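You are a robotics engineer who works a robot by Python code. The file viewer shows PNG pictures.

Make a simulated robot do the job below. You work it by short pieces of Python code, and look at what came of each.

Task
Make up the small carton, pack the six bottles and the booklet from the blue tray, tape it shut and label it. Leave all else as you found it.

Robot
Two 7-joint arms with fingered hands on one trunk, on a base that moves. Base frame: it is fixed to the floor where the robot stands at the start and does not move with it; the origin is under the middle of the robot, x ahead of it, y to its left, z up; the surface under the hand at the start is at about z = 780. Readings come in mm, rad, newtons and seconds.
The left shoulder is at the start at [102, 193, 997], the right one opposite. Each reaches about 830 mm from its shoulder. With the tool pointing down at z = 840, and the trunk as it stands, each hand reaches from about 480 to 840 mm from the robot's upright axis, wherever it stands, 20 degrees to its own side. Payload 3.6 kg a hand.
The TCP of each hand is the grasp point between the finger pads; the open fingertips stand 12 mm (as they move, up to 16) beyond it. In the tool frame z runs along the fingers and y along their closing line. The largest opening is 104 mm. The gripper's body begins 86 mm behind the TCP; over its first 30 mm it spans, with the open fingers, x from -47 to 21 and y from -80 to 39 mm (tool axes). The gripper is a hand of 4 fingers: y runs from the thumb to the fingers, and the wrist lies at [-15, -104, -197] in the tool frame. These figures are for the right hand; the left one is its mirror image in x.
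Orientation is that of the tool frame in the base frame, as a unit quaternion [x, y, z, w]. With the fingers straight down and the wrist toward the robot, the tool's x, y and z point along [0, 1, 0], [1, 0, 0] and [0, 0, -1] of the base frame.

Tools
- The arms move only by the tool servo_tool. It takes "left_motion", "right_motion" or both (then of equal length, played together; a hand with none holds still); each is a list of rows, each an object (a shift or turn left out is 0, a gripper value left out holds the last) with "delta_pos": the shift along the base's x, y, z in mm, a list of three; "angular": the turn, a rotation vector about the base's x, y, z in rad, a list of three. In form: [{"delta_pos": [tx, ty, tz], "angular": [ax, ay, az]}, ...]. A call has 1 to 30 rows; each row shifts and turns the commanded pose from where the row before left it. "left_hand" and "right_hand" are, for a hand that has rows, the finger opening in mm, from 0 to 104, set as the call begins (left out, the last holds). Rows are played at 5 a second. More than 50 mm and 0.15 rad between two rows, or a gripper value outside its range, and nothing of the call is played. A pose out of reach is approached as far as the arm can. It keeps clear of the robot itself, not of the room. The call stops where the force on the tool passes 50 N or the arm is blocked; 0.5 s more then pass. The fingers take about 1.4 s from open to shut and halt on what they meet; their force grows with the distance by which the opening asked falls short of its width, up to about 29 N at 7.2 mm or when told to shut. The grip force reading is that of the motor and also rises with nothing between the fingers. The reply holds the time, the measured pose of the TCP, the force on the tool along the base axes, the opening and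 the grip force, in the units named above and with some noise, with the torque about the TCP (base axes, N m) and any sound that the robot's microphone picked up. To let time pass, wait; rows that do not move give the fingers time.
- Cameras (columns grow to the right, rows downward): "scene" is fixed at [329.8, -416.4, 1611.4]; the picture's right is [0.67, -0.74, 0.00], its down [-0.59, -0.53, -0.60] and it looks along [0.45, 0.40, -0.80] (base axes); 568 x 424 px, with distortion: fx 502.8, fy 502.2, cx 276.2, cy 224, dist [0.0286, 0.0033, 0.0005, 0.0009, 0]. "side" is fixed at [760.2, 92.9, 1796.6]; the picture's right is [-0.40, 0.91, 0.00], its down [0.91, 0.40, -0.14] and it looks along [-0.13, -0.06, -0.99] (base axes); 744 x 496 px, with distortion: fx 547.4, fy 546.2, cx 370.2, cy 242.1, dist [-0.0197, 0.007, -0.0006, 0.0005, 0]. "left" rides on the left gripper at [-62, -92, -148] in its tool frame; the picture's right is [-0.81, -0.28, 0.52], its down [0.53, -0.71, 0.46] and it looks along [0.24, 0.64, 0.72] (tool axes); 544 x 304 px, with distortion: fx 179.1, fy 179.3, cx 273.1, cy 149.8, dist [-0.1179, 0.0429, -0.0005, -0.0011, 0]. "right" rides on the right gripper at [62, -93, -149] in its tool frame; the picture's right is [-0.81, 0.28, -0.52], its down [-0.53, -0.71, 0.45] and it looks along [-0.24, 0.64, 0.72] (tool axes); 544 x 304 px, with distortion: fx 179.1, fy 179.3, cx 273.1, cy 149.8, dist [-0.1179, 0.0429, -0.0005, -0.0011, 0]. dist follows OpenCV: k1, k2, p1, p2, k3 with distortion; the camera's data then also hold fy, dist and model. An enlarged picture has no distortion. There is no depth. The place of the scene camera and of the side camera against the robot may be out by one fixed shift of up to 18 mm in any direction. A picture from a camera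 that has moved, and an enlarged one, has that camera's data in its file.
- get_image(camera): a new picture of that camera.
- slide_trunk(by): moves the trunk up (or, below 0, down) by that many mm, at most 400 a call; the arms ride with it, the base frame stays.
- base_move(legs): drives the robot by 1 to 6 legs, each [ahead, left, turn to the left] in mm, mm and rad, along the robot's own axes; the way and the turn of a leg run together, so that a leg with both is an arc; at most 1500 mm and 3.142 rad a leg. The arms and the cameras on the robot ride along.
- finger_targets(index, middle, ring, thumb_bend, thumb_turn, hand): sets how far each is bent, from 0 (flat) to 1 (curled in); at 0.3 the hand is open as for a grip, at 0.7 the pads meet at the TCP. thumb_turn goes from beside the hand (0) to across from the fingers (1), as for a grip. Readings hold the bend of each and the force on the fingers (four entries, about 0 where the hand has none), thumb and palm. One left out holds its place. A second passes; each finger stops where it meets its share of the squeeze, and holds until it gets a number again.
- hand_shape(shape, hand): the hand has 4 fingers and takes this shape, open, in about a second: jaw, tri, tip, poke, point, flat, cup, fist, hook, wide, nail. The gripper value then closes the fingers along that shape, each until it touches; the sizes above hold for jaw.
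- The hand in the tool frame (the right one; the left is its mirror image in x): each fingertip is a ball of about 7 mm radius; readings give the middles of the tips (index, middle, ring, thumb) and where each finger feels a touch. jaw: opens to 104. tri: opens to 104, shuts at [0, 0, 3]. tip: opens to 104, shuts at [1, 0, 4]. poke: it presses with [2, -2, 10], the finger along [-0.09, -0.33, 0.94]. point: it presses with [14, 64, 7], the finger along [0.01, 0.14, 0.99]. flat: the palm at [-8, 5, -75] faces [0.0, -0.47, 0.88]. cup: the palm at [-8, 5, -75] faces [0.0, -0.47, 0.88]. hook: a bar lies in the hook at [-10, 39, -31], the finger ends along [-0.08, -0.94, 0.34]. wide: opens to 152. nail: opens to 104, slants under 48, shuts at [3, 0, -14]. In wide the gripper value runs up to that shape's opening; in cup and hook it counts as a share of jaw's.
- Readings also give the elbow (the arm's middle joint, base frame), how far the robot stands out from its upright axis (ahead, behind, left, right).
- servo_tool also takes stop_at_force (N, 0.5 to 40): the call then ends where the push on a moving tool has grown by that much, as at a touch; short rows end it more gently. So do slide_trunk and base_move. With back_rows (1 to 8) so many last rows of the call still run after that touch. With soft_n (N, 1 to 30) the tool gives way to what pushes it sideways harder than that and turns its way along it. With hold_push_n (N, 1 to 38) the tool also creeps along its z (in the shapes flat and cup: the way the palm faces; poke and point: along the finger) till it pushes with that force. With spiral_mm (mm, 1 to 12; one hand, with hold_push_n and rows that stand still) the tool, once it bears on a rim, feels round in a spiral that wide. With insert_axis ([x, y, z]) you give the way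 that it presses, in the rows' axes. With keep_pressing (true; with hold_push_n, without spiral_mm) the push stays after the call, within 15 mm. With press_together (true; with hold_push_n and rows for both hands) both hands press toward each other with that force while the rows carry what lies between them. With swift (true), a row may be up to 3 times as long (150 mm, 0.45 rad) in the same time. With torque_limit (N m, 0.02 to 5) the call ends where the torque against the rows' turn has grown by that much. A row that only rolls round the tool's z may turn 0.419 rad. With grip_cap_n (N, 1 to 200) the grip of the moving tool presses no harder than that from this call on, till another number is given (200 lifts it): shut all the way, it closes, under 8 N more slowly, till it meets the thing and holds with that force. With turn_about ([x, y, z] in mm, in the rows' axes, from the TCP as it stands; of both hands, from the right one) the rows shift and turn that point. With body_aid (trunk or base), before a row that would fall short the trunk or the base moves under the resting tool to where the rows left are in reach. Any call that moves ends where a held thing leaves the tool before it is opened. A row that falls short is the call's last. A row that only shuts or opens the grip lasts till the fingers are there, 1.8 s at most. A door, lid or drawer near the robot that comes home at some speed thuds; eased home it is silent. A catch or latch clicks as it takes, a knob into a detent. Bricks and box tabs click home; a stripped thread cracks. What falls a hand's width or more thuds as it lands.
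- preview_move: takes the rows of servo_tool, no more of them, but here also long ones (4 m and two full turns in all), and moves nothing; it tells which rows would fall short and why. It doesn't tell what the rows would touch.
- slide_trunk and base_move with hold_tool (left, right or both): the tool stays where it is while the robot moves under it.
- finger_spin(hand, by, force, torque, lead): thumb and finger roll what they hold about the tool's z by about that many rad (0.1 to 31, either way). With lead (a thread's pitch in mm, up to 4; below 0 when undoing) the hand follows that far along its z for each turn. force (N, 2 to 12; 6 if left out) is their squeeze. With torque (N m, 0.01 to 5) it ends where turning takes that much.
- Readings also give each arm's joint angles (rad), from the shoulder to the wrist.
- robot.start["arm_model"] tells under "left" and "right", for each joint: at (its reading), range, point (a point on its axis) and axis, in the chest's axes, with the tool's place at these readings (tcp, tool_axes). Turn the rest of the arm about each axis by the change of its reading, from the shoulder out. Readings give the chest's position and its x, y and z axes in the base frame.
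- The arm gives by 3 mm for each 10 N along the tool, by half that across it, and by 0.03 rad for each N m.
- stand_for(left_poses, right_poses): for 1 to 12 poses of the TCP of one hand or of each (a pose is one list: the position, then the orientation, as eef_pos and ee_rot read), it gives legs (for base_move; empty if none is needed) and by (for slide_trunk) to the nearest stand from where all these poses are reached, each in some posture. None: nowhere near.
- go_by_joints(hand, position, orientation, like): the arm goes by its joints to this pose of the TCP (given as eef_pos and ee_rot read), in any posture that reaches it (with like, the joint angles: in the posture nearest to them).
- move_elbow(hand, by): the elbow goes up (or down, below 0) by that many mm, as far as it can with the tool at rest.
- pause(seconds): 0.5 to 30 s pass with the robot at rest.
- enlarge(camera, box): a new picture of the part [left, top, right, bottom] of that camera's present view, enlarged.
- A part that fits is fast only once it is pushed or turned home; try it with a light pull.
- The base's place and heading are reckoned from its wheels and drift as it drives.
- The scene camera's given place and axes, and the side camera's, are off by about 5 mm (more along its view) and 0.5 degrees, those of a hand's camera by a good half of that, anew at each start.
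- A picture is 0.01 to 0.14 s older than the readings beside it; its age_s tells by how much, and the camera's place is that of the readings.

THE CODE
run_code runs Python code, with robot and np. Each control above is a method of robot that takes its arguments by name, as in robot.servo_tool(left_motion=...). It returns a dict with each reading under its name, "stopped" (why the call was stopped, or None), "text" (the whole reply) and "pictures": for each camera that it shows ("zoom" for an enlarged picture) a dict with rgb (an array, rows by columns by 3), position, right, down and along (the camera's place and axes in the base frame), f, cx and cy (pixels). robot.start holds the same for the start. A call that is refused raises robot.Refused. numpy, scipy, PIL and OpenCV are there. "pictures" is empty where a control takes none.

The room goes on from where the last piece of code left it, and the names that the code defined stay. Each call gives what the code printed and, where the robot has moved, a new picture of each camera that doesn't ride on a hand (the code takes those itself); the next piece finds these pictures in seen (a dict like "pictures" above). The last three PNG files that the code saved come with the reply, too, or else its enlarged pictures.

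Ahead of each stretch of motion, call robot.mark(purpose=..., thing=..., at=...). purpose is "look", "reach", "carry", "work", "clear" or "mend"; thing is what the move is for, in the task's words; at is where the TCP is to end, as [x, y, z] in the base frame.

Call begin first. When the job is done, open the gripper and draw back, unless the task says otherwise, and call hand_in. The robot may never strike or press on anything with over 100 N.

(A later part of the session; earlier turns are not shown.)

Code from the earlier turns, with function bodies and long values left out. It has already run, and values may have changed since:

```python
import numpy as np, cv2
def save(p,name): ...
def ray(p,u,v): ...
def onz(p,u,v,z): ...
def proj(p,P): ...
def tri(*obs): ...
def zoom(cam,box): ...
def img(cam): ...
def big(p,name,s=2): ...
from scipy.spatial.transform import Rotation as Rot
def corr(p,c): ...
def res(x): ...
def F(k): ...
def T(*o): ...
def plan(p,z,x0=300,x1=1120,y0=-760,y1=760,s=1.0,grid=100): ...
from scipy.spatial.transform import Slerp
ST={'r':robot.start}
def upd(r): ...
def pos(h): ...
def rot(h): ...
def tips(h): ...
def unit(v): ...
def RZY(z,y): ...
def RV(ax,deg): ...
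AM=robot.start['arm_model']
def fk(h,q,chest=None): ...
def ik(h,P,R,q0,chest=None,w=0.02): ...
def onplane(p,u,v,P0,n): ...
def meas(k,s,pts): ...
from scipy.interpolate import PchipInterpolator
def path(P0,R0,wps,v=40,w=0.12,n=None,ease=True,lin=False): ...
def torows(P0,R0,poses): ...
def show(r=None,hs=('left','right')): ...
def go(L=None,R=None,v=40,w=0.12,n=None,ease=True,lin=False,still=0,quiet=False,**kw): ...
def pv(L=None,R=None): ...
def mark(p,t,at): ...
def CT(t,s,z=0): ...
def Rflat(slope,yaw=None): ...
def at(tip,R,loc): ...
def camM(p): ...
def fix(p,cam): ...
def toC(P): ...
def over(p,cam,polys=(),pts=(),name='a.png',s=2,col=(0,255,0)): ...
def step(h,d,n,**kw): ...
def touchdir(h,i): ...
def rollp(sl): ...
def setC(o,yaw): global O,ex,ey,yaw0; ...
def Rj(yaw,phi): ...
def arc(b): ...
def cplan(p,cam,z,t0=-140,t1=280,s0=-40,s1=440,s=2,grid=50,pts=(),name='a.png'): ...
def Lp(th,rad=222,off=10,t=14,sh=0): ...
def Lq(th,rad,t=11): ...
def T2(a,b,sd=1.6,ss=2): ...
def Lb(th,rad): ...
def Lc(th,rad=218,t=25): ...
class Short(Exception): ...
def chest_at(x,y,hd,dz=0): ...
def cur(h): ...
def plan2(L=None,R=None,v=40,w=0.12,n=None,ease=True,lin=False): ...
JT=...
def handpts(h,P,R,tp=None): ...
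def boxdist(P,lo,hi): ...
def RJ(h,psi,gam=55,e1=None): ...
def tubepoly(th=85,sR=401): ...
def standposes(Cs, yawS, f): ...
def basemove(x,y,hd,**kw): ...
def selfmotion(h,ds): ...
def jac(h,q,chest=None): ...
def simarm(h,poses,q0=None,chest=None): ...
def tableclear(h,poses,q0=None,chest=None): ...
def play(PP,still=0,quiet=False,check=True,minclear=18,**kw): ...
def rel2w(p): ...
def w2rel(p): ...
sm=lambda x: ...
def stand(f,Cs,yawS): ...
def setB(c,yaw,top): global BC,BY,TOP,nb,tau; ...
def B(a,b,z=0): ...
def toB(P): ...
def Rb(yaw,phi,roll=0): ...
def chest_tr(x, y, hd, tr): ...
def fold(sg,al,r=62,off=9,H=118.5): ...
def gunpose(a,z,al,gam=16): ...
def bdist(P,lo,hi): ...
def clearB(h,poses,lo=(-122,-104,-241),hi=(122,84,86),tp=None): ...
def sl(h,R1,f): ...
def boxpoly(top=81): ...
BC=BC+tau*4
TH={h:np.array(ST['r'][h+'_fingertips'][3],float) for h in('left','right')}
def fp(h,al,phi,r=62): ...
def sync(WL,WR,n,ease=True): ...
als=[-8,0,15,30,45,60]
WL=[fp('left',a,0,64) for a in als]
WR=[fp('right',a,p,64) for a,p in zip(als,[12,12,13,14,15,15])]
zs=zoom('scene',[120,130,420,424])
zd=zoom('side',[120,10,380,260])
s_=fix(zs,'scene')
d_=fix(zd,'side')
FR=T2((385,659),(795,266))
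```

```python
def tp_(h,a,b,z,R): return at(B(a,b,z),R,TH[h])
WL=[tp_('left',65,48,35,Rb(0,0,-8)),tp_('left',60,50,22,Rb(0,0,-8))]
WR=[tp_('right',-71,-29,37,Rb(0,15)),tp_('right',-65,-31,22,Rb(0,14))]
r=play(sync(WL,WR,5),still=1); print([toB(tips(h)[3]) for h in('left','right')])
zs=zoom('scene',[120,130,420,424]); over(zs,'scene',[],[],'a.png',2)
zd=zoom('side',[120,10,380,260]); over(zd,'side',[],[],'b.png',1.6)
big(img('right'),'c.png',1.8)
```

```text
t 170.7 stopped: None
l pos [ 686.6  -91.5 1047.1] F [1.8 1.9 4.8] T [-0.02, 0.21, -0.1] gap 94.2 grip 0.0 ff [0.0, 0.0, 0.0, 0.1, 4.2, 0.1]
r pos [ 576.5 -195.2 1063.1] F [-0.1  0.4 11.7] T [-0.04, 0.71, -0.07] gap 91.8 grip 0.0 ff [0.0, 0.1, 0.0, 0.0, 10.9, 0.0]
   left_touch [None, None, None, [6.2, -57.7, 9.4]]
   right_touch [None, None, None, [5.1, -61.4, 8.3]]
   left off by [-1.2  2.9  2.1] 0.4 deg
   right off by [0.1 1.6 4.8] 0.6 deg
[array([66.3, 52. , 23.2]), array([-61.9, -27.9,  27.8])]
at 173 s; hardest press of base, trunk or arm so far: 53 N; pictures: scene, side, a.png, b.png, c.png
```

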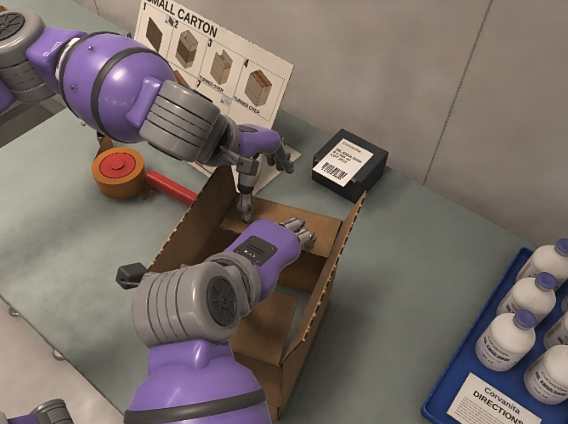

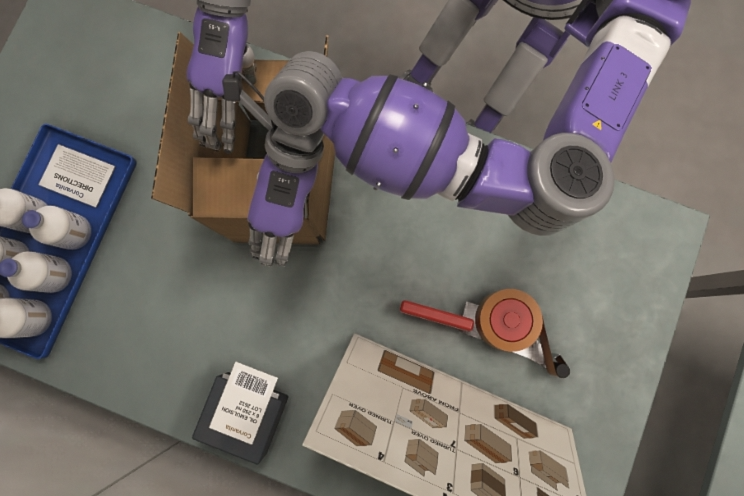

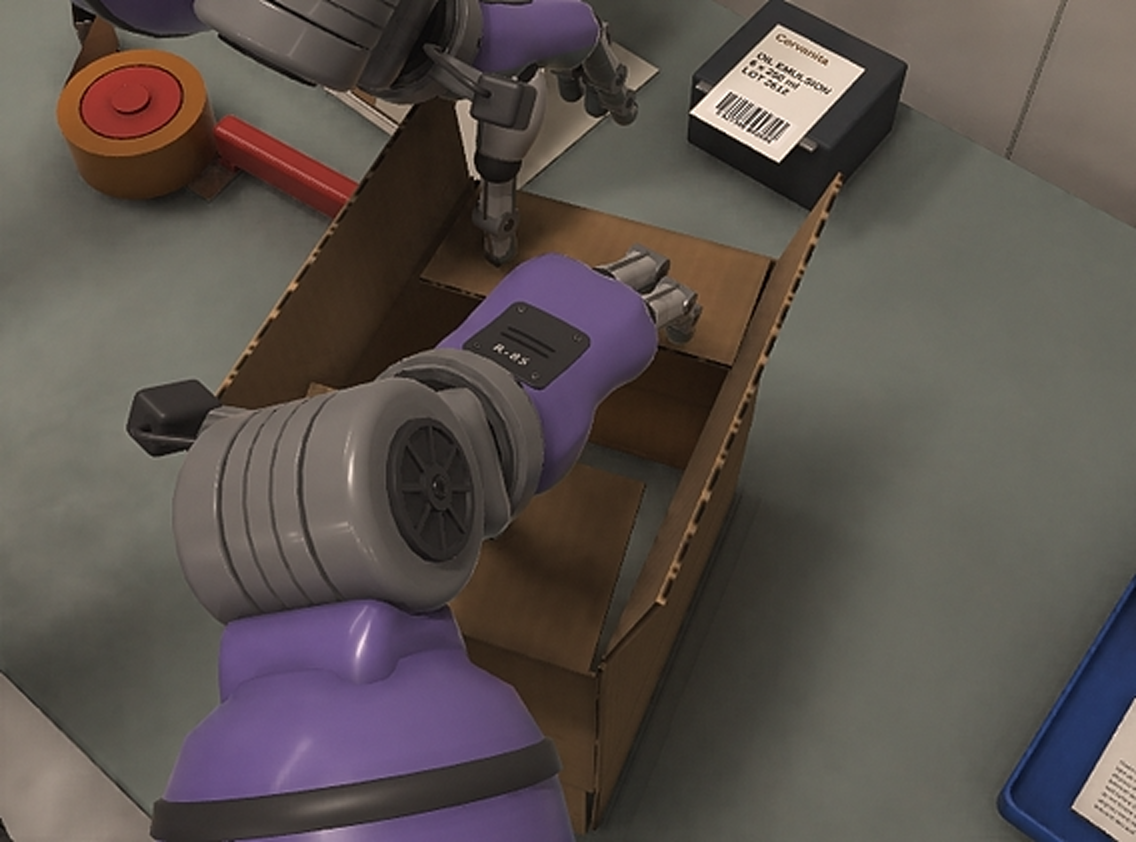

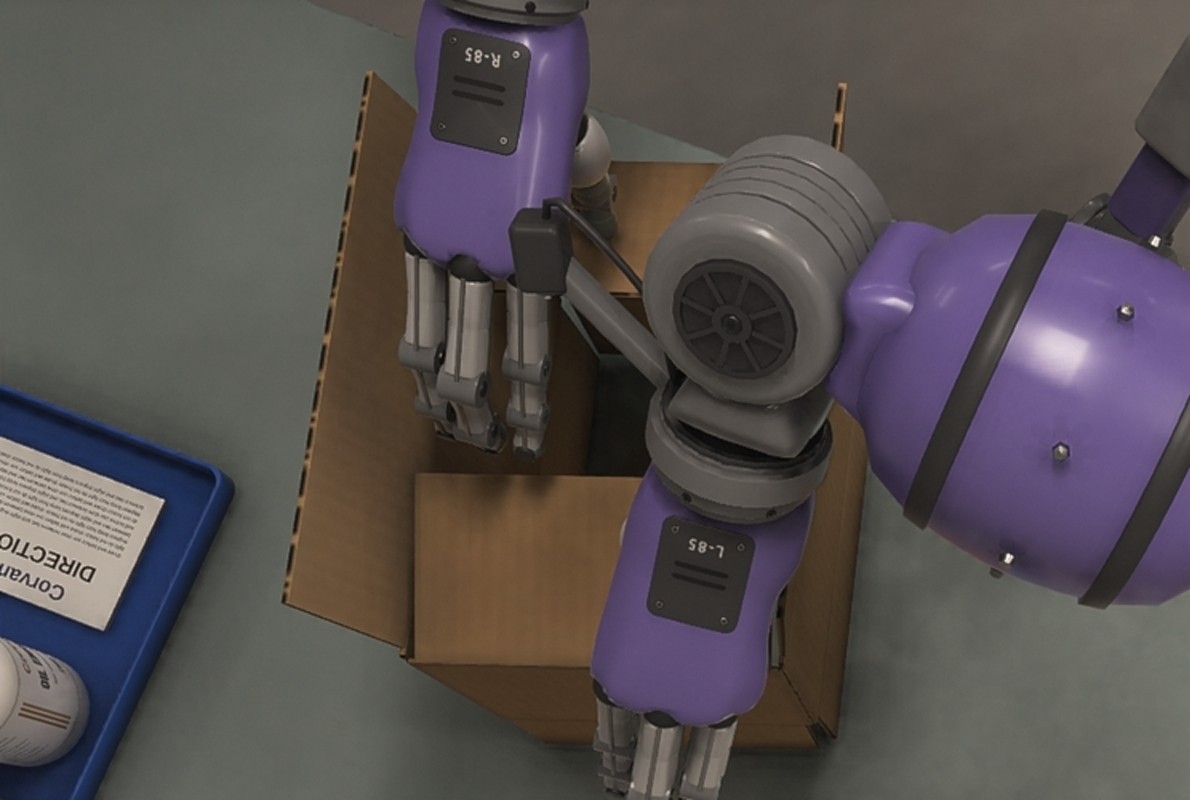

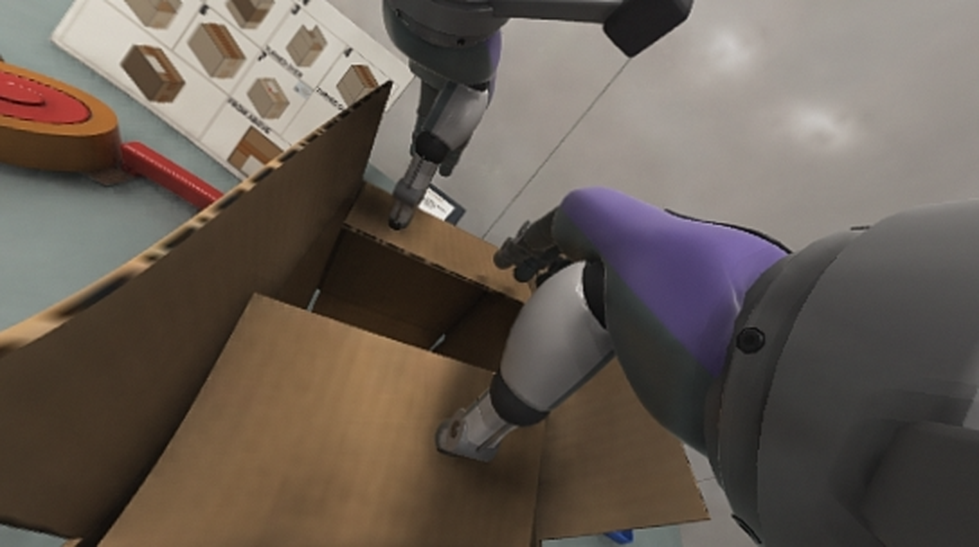

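```python
WL=[tp_('left',59,53,13,Rb(0,0,-8)),tp_('left',58,55,5,Rb(0,0,-8))]
WR=[tp_('right',-64,-33,13,Rb(0,14)),tp_('right',-62,-35,3,Rb(0,14))]
r=play(sync(WL,WR,5),still=1); print([toB(tips(h)[3]) for h in('left','right')],[toB(p) for p in tips('right')])
zs=zoom('scene',[120,130,420,424]); over(zs,'scene',[],[],'a.png',2)
zd=zoom('side',[120,10,380,260]); over(zd,'side',[],[],'b.png',1.6)
big(img('right'),'c.png',1.8)
```

```text
t 176.2 stopped: None
l pos [ 685.3  -89.5 1029. ] F [ 2.  -0.3  2.9] T [-0.05, 0.15, 0.04] gap 93.4 grip 0.0 ff [0.1, 0.0, 0.0, 0.0, 2.8, 0.1]
r pos [ 582.3 -200.2 1039.3] F [-1.   1.   4.4] T [0.03, 0.25, -0.03] gap 89.5 grip 0.0 ff [0.0, 0.1, 0.1, 0.1, 4.3, 0.1]
   left_touch [None, None, None, [2.4, -57.8, 9.2]]
   right_touch [None, None, None, [5.0, -60.2, 9.4]]
[array([62.7, 52.4,  6.4]), array([-56.3, -34.6,   4. ])] [array([ 53.6, -30.2,  29.8]), array([ 54. , -46.7,  29.1]), array([ 54.6, -64.9,  33.1]), array([-56.3, -34.6,   4. ])]
at 178 s; hardest press of base, trunk or arm so far: 53 N; pictures: scene, side, a.png, b.png, c.png
```

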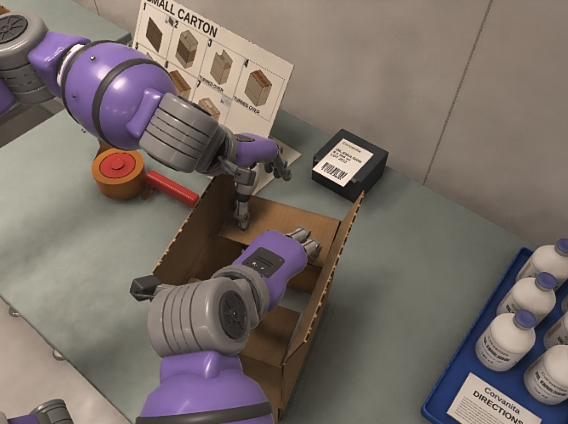

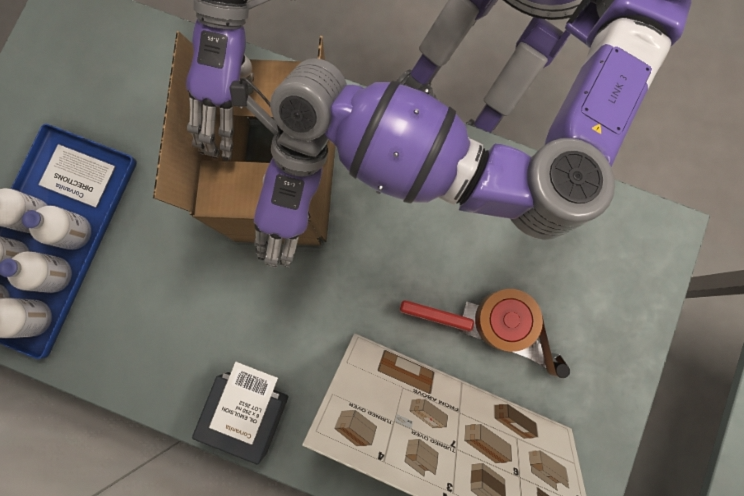

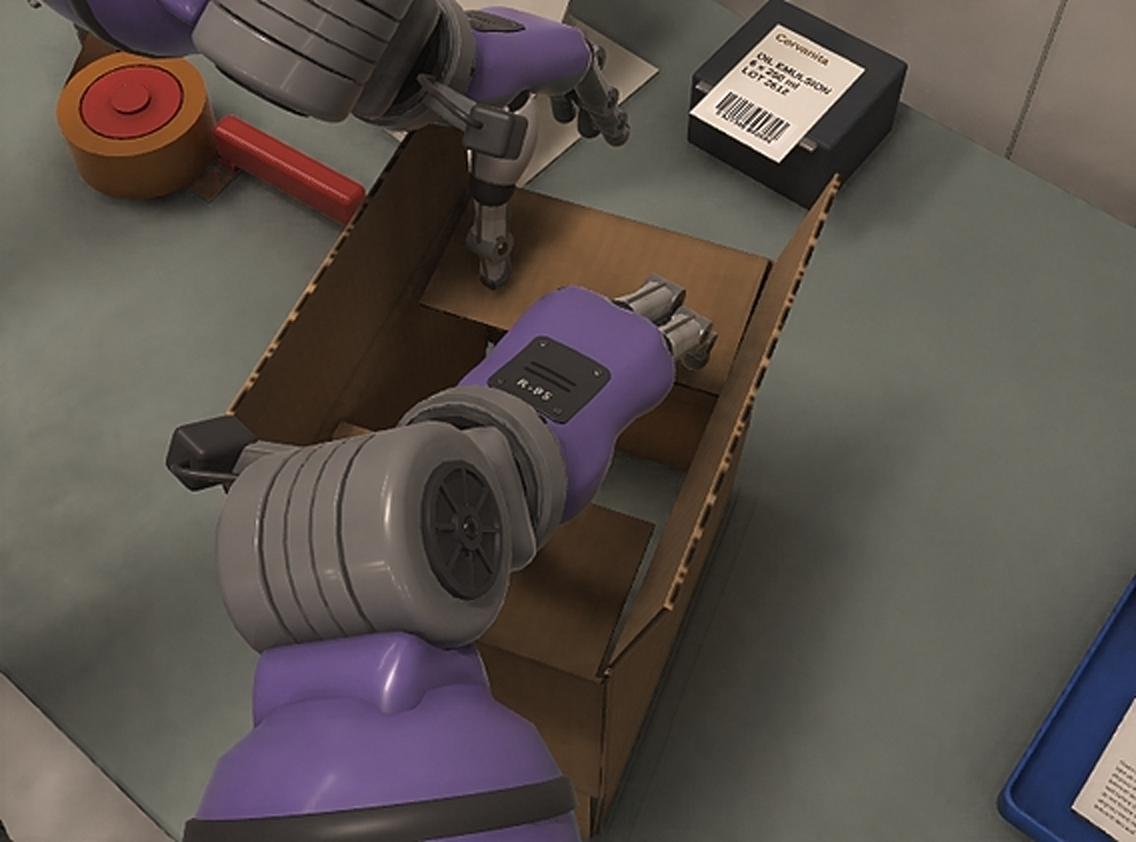

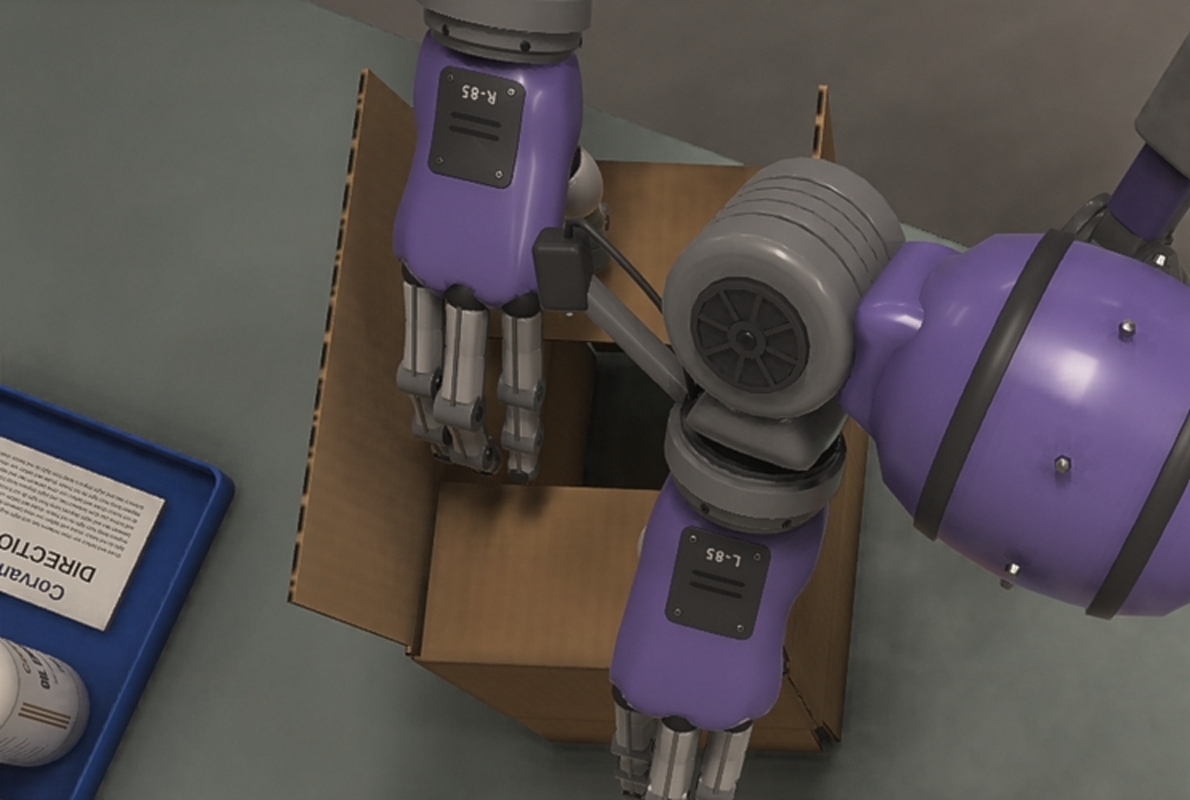

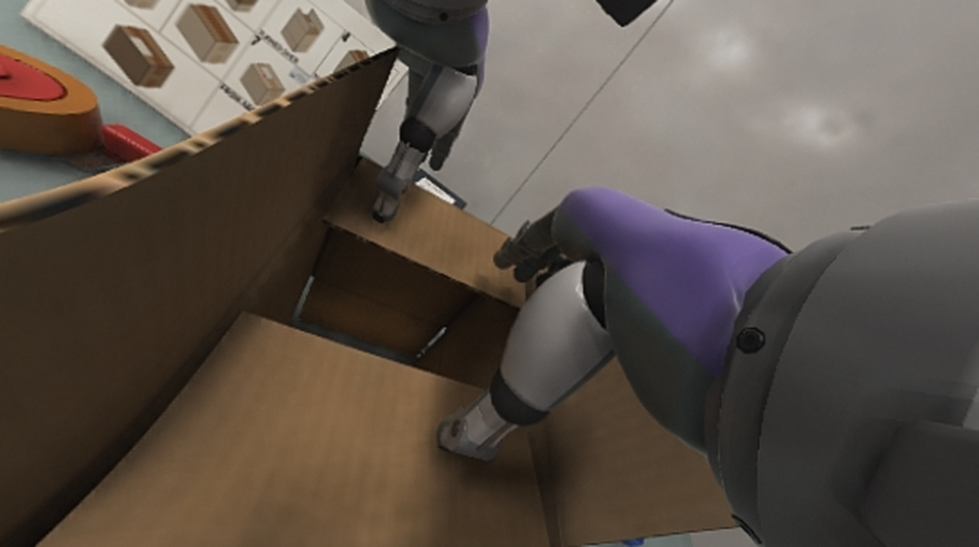

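```python
print(list(ST['r'].keys()))
p=img('scene'); big(p,'sc.png',2)
p=img('side'); big(p,'sd.png',1.6)
```

```text
['stopped', 'text', 't', 'left_eef_pos', 'left_ee_rot', 'left_contact_force', 'left_wrist_torque', 'left_finger_gap', 'left_grasp_force', 'left_shape', 'left_bend', 'left_finger forces', 'left_fingertips', 'left_touch', 'left_joint angles', 'left_elbow', 'right_eef_pos', 'right_ee_rot', 'right_contact_force', 'right_wrist_torque', 'right_finger_gap', 'right_grasp_force', 'right_shape', 'right_bend', 'right_finger forces', 'right_fingertips', 'right_touch', 'right_joint angles', 'right_elbow', "left joints allow a turn about the tool's z of", "right joints allow a turn about the tool's z of", 'trunk travel left (down, up)', 'robot x, y, heading', 'stands out', 'chest position', 'chest axes', 'hardest press of base, trunk or arm so far', 'stops so far', 'pictures']
at 181 s; hardest press of base, trunk or arm so far: 53 N; pictures: sc.png, sd.png
```

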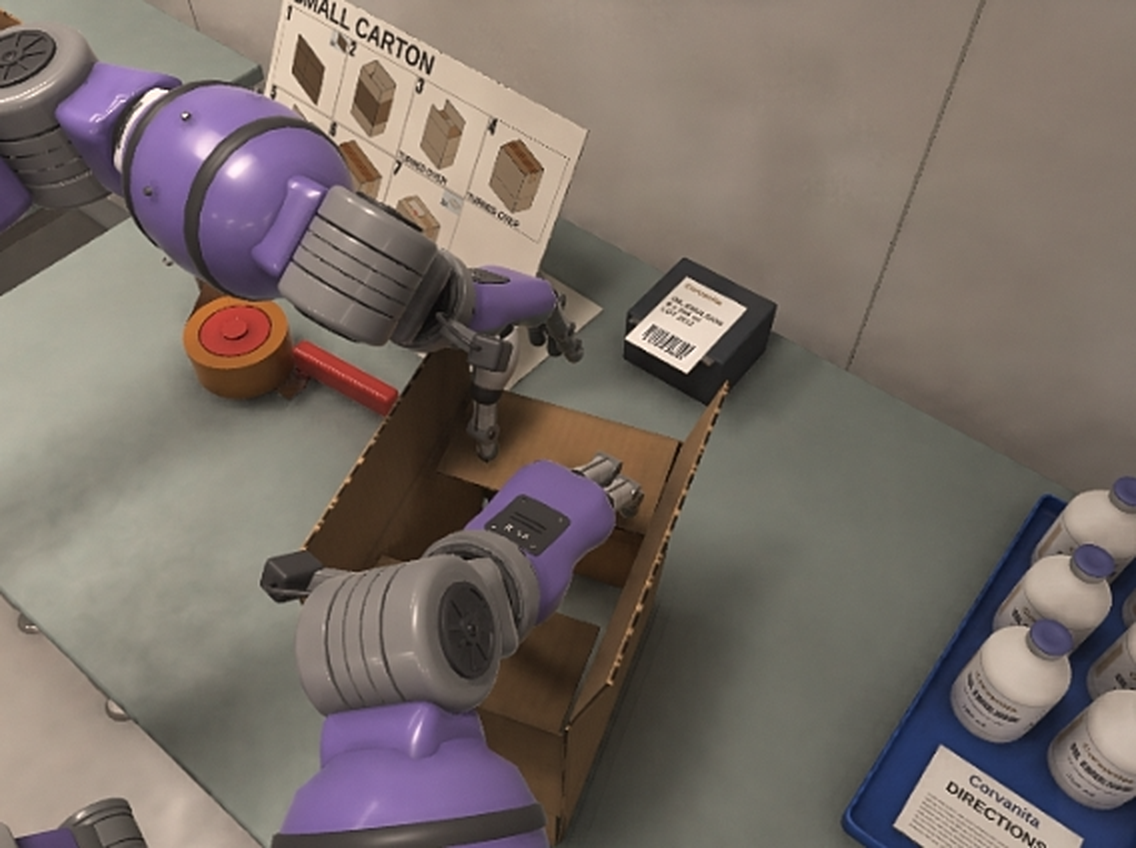

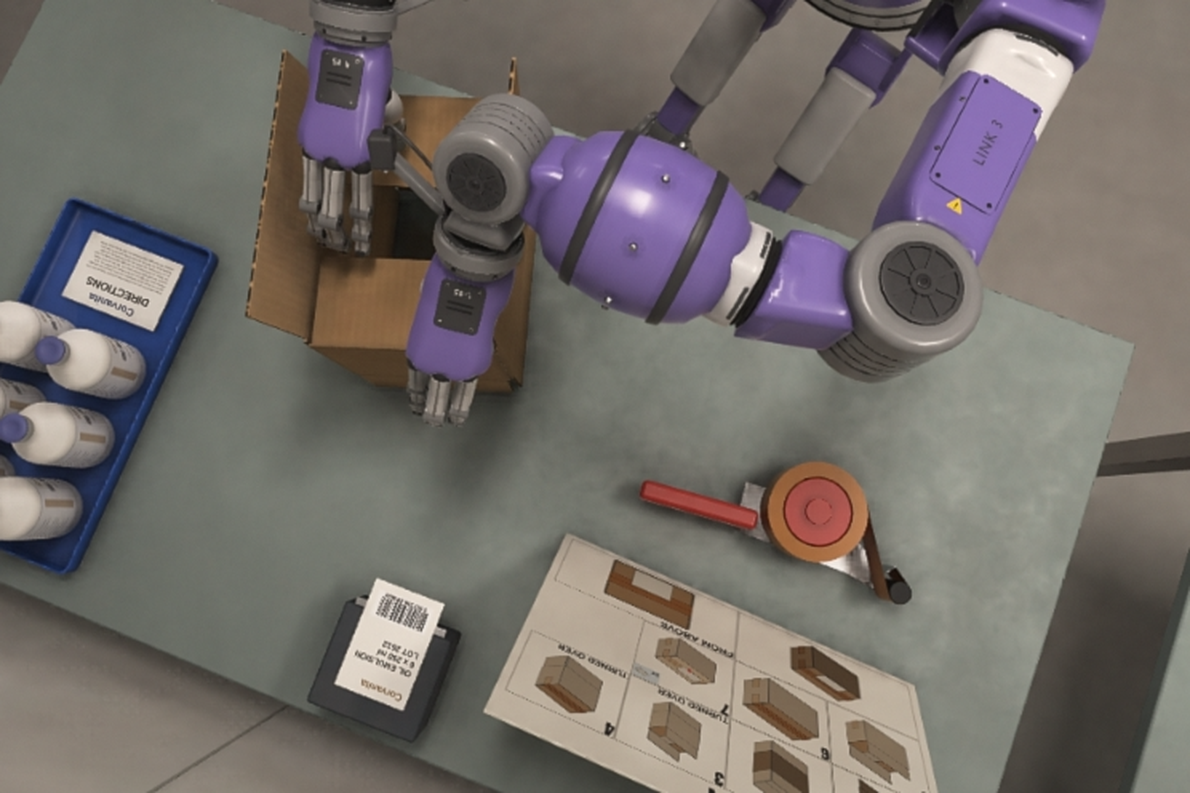

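```python
zs=zoom('scene',[120,150,420,424]); zd=zoom('side',[135,10,365,260])
print(zs['rgb'].shape,zd['rgb'].shape)
big(zs,'zs.png',2); big(zd,'zd.png',2)
show()
```

```text
(421, 568, 3) (500, 744, 3)
t 176.2 stopped: None
l pos [ 685.3  -89.5 1029. ] F [ 2.  -0.3  2.9] T [-0.05, 0.15, 0.04] gap 93.4 grip 0.0 ff [0.1, 0.0, 0.0, 0.0, 2.8, 0.1]
r pos [ 582.3 -200.2 1039.3] F [-1.   1.   4.4] T [0.03, 0.25, -0.03] gap 89.5 grip 0.0 ff [0.0, 0.1, 0.1, 0.1, 4.3, 0.1]
   left_touch [None, None, None, [2.4, -57.8, 9.2]]
   right_touch [None, None, None, [5.0, -60.2, 9.4]]
at 183 s; hardest press of base, trunk or arm so far: 53 N; pictures: zs.png, zd.png
```

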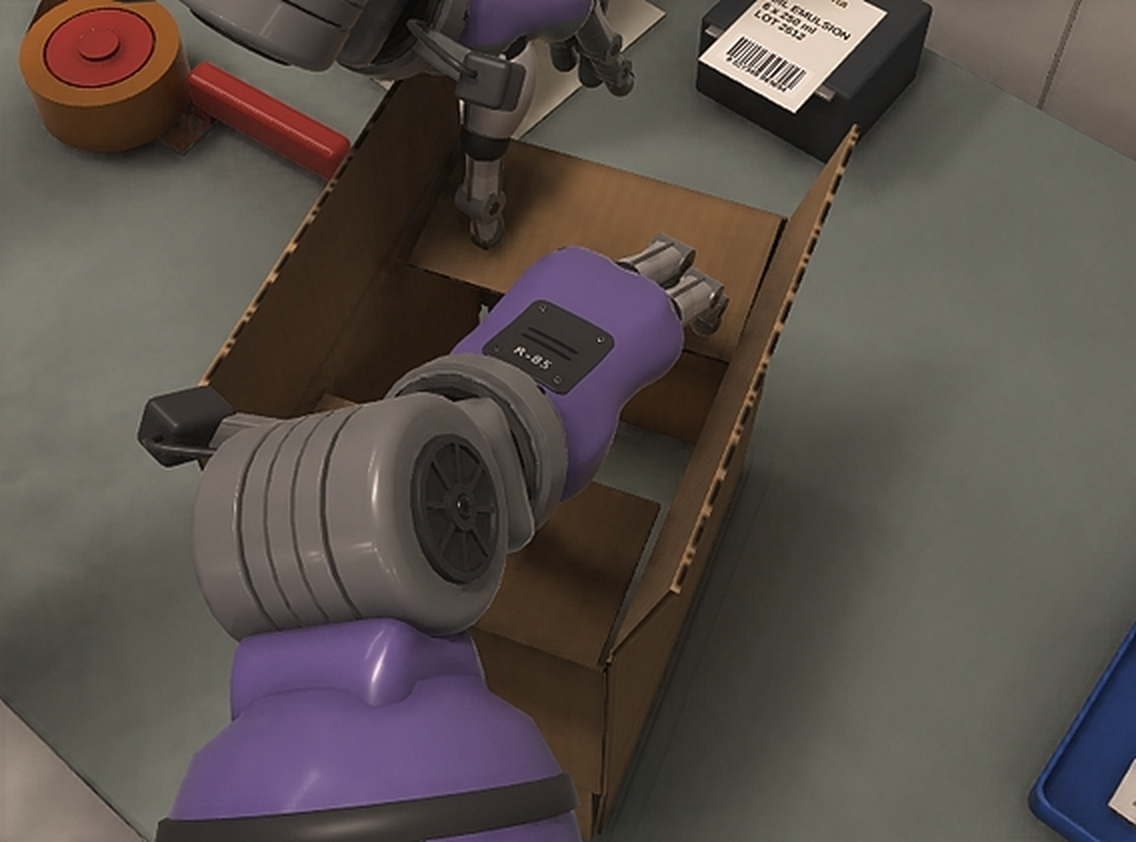

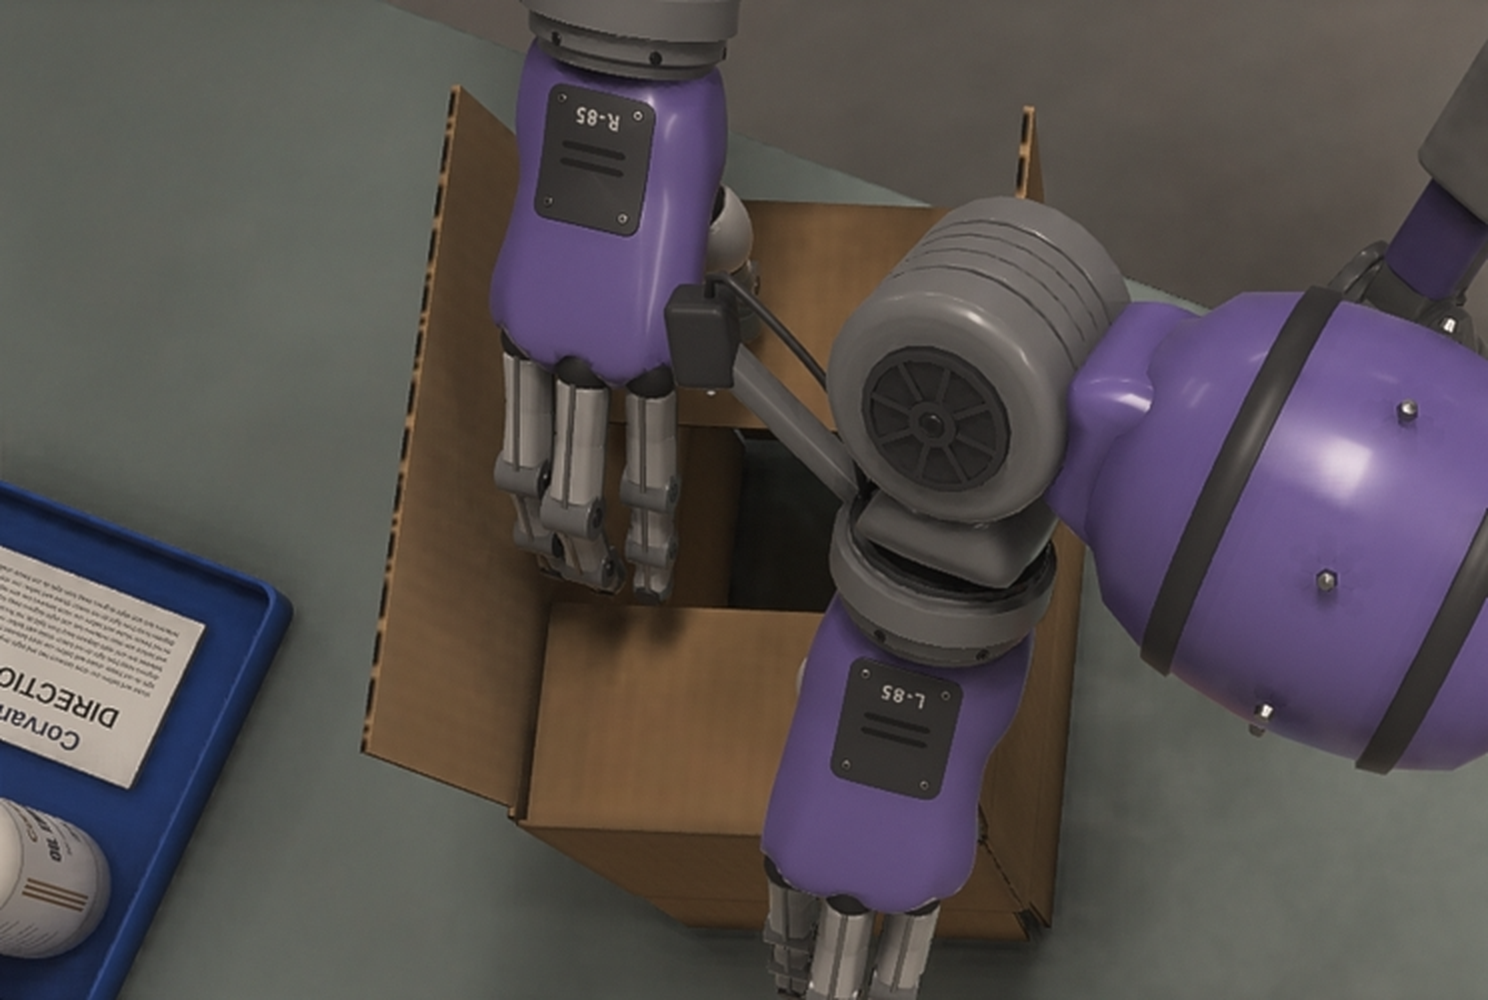

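```python
d_=fix(zd,'side'); s_=fix(zs,'scene')
def T2(a,b,sd=2,ss=2): 
    X,e=tri((d_,(a[0]+.5)/sd-.5,(a[1]+.5)/sd-.5),(s_,(b[0]+.5)/ss-.5,(b[1]+.5)/ss-.5)); return X,e
def Dz(a,z,sd=2): return onz(d_,(a[0]+.5)/sd-.5,(a[1]+.5)/sd-.5,z)
def Sz(a,z,ss=2): return onz(s_,(a[0]+.5)/ss-.5,(a[1]+.5)/ss-.5,z)
for n,a,b in[('R long flap far tip',(366,750),(856,127)),('R long flap near tip',(457,88),(677,593)),('far-right crease',(516,822),(785,218)),('far short tip right',(552,604),(727,364))]:
    X,e=T2(a,b); print(n,X.round(1),np.round(e,1),toB(X).round(1))
for n,X in[('FR',Dz((516,822),1023)),('FL',Dz((984,838),1023)),('NRs',Sz((607,666),1023)),('near crease 1',Dz((740,201),1021)),('near crease 2',Dz((940,208),1021)),('near crease s',Sz((480,630),1021)),('near tip 1',Dz((680,424),1016)),('near tip 2',Dz((825,428),1016)),('L flap near tip',Dz((1028,108),1106)),('far crease',Dz((770,833),1021)),('far crease s',Sz((520,143),1021)),('far tip L',Sz((410,263),1016)),('near tip R',Sz((659,504),1016)),('bottom FL',Dz((1040,935),780)),('bottom FR',Dz((680,925),780))]:
    print(n,X.round(1),toB(X).round(1))
```

```text
R long flap far tip [ 731.2 -220.3 1105.1] [0.4 0.4] [139.8 -81.7  84.1]
R long flap near tip [ 518.  -297.1 1102.5] [1.2 1.2] [ -83.4 -120.6   81.5]
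far-right crease [ 728.7 -196.4 1023.6] [0.7 0.7] [141.4 -57.7   2.6]
far short tip right [ 650.9 -223.7 1015.4] [0.5 0.5] [ 60.1 -71.2  -5.6]
FR [ 729.1 -197.2 1023. ] [141.7 -58.5   2. ]
FL [ 667.1  -42.9 1023. ] [107.1 104.2   2. ]
NRs [ 507.3 -277.2 1023. ] [-90.5 -99.2   2. ]
near crease 1 [ 485.5 -226.5 1021. ] [-103.3  -45.5    0. ]
near crease 2 [ 457.9 -157.6 1021. ] [-118.6   27.2    0. ]
near crease s [ 485.6 -229.5 1021. ] [-103.7  -48.5    0. ]
near tip 1 [ 571.  -211.1 1016. ] [-16.4 -45.1  -5. ]
near tip 2 [ 550.8 -161.7 1016. ] [-27.8   7.1  -5. ]
L flap near tip [ 448.  -117.9 1106. ] [-121.6   67.9   85. ]
far crease [ 696.  -113.6 1021. ] [123.5  29.5   0. ]
far crease s [ 680.   -69.1 1021. ] [115.4  76.1   0. ]
far tip L [ 595.   -77.9 1016. ] [30.1 82.  -5. ]
near tip R [ 576.9 -245.5 1016. ] [-16.5 -79.9  -5. ]
bottom FL [668.4 -42.6 780. ] [ 108.4  104.2 -241. ]
bottom FR [ 732.  -197.8  780. ] [ 144.4  -59.6 -241. ]
at 183 s; hardest press of base, trunk or arm so far: 53 N; pictures: none, as the robot has not moved
```

```python
setB((587.4,-160),20.5,1021)
def boxpoly(top=81):
    return [[B(a,b,z) for a,b in[(-118.5,-82),(118.5,-82),(118.5,82),(-118.5,82),(-118.5,-82)]] for z in(0,top)]
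for h in('left','right'):
    print(h,[toB(t).round(1) for t in tips(h)]); print(ST['r'][h+'_fingertips'],ST['r'][h+'_bend'], 'cmd',toB(cur(h)[0]).round(1),'meas',toB(pos(h)).round(1), ST['r'][h+'_joint angles'],ST['r'][h+'_elbow'])
print(TH,JT)
print(AM['left']['range'],AM['right']['range'])
```

```text
left [array([172.8,  15.2,   5.8]), array([176.9,  31.2,   2. ]), array([180.4,  47.6,   4.2]), array([62.4, 39.1,  6.4])]
[[-5.8, 58.5, 2.7], [11.0, 59.7, 4.1], [27.3, 60.1, -0.4], [-2.2, -54.4, 2.2]] [0.3, 0.3, 0.3, 0.38, 0.97] cmd [116.   31.6   7. ] meas [116.4  31.8   8. ] [2.234, 0.295, -1.527, 1.602, 1.059, -1.644, 1.768] [554.4, 221.9, 1194.1]
right [array([ 38.3, -40.4,  29.8]), array([ 35.7, -56.7,  29.1]), array([ 32.9, -74.7,  33.1]), array([-70.6, -24.5,   4. ])]
[[6.4, 58.1, 2.7], [-10.1, 58.4, 3.4], [-28.3, 60.1, -0.4], [1.3, -54.8, 1.0]] [0.3, 0.3, 0.3, 0.38, 0.97] cmd [-21.  -35.1  18.3] meas [-18.9 -35.9  18.3] [1.744, 1.04, -0.956, 2.196, 1.082, -1.204, 0.668] [233.0, -418.5, 1103.5]
{'left': array([  0.4, -58.7,   2. ]), 'right': array([  0.9, -58.4,   1.2])} {'right': array([[  6. ,  58.4,   2.5],
       [-11. ,  58.8,   4. ],
       [-28. ,  59.5,   0. ],
       [  0.5, -59. ,   2. ]]), 'left': array([[ -6.2,  58.4,   1.9],
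       [ 11.2,  58.9,   3.3],
       [ 27.3,  60.1,  -0.4],
       [  0.7, -59. ,   2. ]])}
[[-1.15192, 2.96706], [-0.40143, 2.56563], [-2.56563, 2.56563], [0.03491, 2.51327], [-2.86234, 2.86234], [-2.00713, 2.00713], [-3.00197, 3.00197]] [[-1.15192, 2.96706], [-0.40143, 2.56563], [-2.56563, 2.56563], [0.03491, 2.51327], [-2.86234, 2.86234], [-2.00713, 2.00713], [-3.00197, 3.00197]]
at 183 s; hardest press of base, trunk or arm so far: 53 N; pictures: none, as the robot has not moved
```

```python
def hh(PL,PR,tl=None,tr=None):
    return [round(min(np.linalg.norm(p-q)-r-s for p,r in handpts('left',*a,tl) for q,s in handpts('right',*b,tr))) for a,b in zip(PL,PR)]
MT={'left':np.array([11.,59,3.3]),'right':np.array([-11.,58.8,4])}
def mp(h,a,b,z,R): return at(B(a,b,z),R,MT[h])
L0=cur('left'); R0=cur('right')
Rl=lambda yaw,phi,roll=0: Rb(yaw,phi,roll)
WR=[tp_('right',-62,-24.5,5.5,Rb(-3,11)),tp_('right',-57,-24.5,4.5,Rb(0,5)),tp_('right',-57,-24.5,3.5,Rb(0,0))]
WL=[L0,tp_('left',63,39,8,Rb(-12,0,-8)),tp_('left',66,42,22,Rb(-16,0,-8))]
PP=sync(WL,WR,7); print(hh([L0]+PP['left'],[R0]+PP['right']))
print(toB(L0[0]+L0[1].apply([-62,-93,-149])))
for h in PP:
    m,o=tableclear(h,PP[h]); print(h,m,o[-1][0].round(2),o[-1][1][3].round())
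    if h=='left': ql=o[-1][0]
WL2=[tp_('left',66,45,70,Rb(-25,3,-6)),tp_('left',55,80,104,Rb(-45,6,-3)),mp('left',20,110,112,Rb(-75,14)),mp('left',-12,108,88,Rb(-90,20)),mp('left',-15,100,66,Rb(-90,20))]
p2=path(*WL[-1],WL2,40,0.13)
print(len(p2),hh(p2,[WR[-1]]*len(p2)))
print(clearB('left',p2,lo=(-116,79,-241),hi=(116,86,86)))
m,o=tableclear('left',p2,ql); print(m); 
for q,pts,e in o[::2]+o[-1:]: print(q.round(2),pts[3].round(),pts[5].round(),round(e,1))
print(o[0][1][1])
```

```text
[33, 28, 21, 17, 17, 22, 30, 30]
[ 17.1   8.7 163.2]
left 322.0592381601328 [ 2.3  0.3 -1.5  1.6  1.1 -1.6  1.7] [ 553.  226. 1204.]
right 284.0571402539499 [ 1.9  0.8 -1.   1.9  1.3 -1.4  0.4] [ 292. -396. 1114.]
13 [35, 42, 49, 60, 73, 65, 63, 75, 95, 86, 78, 74, 73]
[17, 25, 15, 10, 10, 25, 32, 23, 25, 25, 21, 12, 6]
315.68719743263705
[ 2.3  0.3 -1.5  1.6  1.1 -1.6  1.6] [ 551.  225. 1215.] [ 576.  -61. 1255.] 0.0
[ 2.4  0.3 -1.5  1.6  1.1 -1.5  1.4] [ 546.  239. 1238.] [ 568.  -43. 1301.] 0.0
[ 2.4  0.4 -1.4  1.8  1.2 -1.4  1.2] [ 544.  269. 1240.] [ 550.  -10. 1314.] 0.0
[ 2.4  0.6 -1.3  2.1  1.2 -1.4  1.1] [ 536.  330. 1230.] [ 501.   52. 1305.] 0.0
[ 2.3  0.8 -1.3  2.4  1.3 -1.3  1. ] [ 518.  384. 1217.] [ 455.  111. 1293.] 0.0
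[ 2.2  0.9 -1.2  2.4  1.3 -1.1  0.8] [ 506.  415. 1189.] [ 455.  139. 1263.] 0.0
[ 2.1  0.9 -1.3  2.5  1.2 -0.9  0.8] [ 506.  418. 1161.] [ 464.  138. 1219.] 0.0
[ 2.1  0.9 -1.3  2.5  1.2 -0.9  0.8] [ 506.  418. 1161.] [ 464.  138. 1219.] 0.0
[ 245.   245.3 1149.7]
at 183 s; hardest press of base, trunk or arm so far: 53 N; pictures: none, as the robot has not moved
```

```python
mark('work','carton short bottom flaps: hold both down with the right hand',WR[-1][0])
r=play(PP,still=2)
for h in('left','right'): print(h,[toB(t).round(1) for t in tips(h)])
zs=zoom('scene',[120,150,420,424]); zd=zoom('side',[135,10,365,260])
over(zs,'scene',boxpoly()[:1],name='zs.png',s=2); over(zd,'side',boxpoly()[:1],name='zd.png',s=1.6)
```

```text
t 185.7 stopped: None
l pos [ 693.8  -91.8 1047.7] F [-0.1  0.3 -0.2] T [0.04, 0.0, -0.01] gap 103.6 grip 0.1 ff [0.0, 0.0, 0.1, 0.0, 0.1, 0.0]
r pos [ 599.2 -184.6 1027. ] F [-1.6 -0.2  4.7] T [0.01, 0.04, 0.06] gap 92.0 grip 0.0 ff [0.1, 2.4, 0.0, 0.0, 2.6, 0.0]
   left_mean force [-0.22, -0.1, 0.37]
   right_mean force [-1.31, 0.17, 4.95]
   right_touch [None, [-8.9, 62.1, 11.6], None, [5.1, -62.4, 8.0]]
left [array([178.2,   4.9,  27. ]), array([184. ,  20.4,  23.4]), array([188.8,  36.4,  25.7]), array([66.9, 43.2, 22.9])]
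right [array([ 60.5, -20.7,   3.6]), array([ 60.9, -37.2,   2.9]), array([ 62.6, -55.4,   6.8]), array([-53.5, -26.4,   4.6])]
at 186 s; hardest press of base, trunk or arm so far: 53 N; pictures: scene, side, zs.png, zd.png
```

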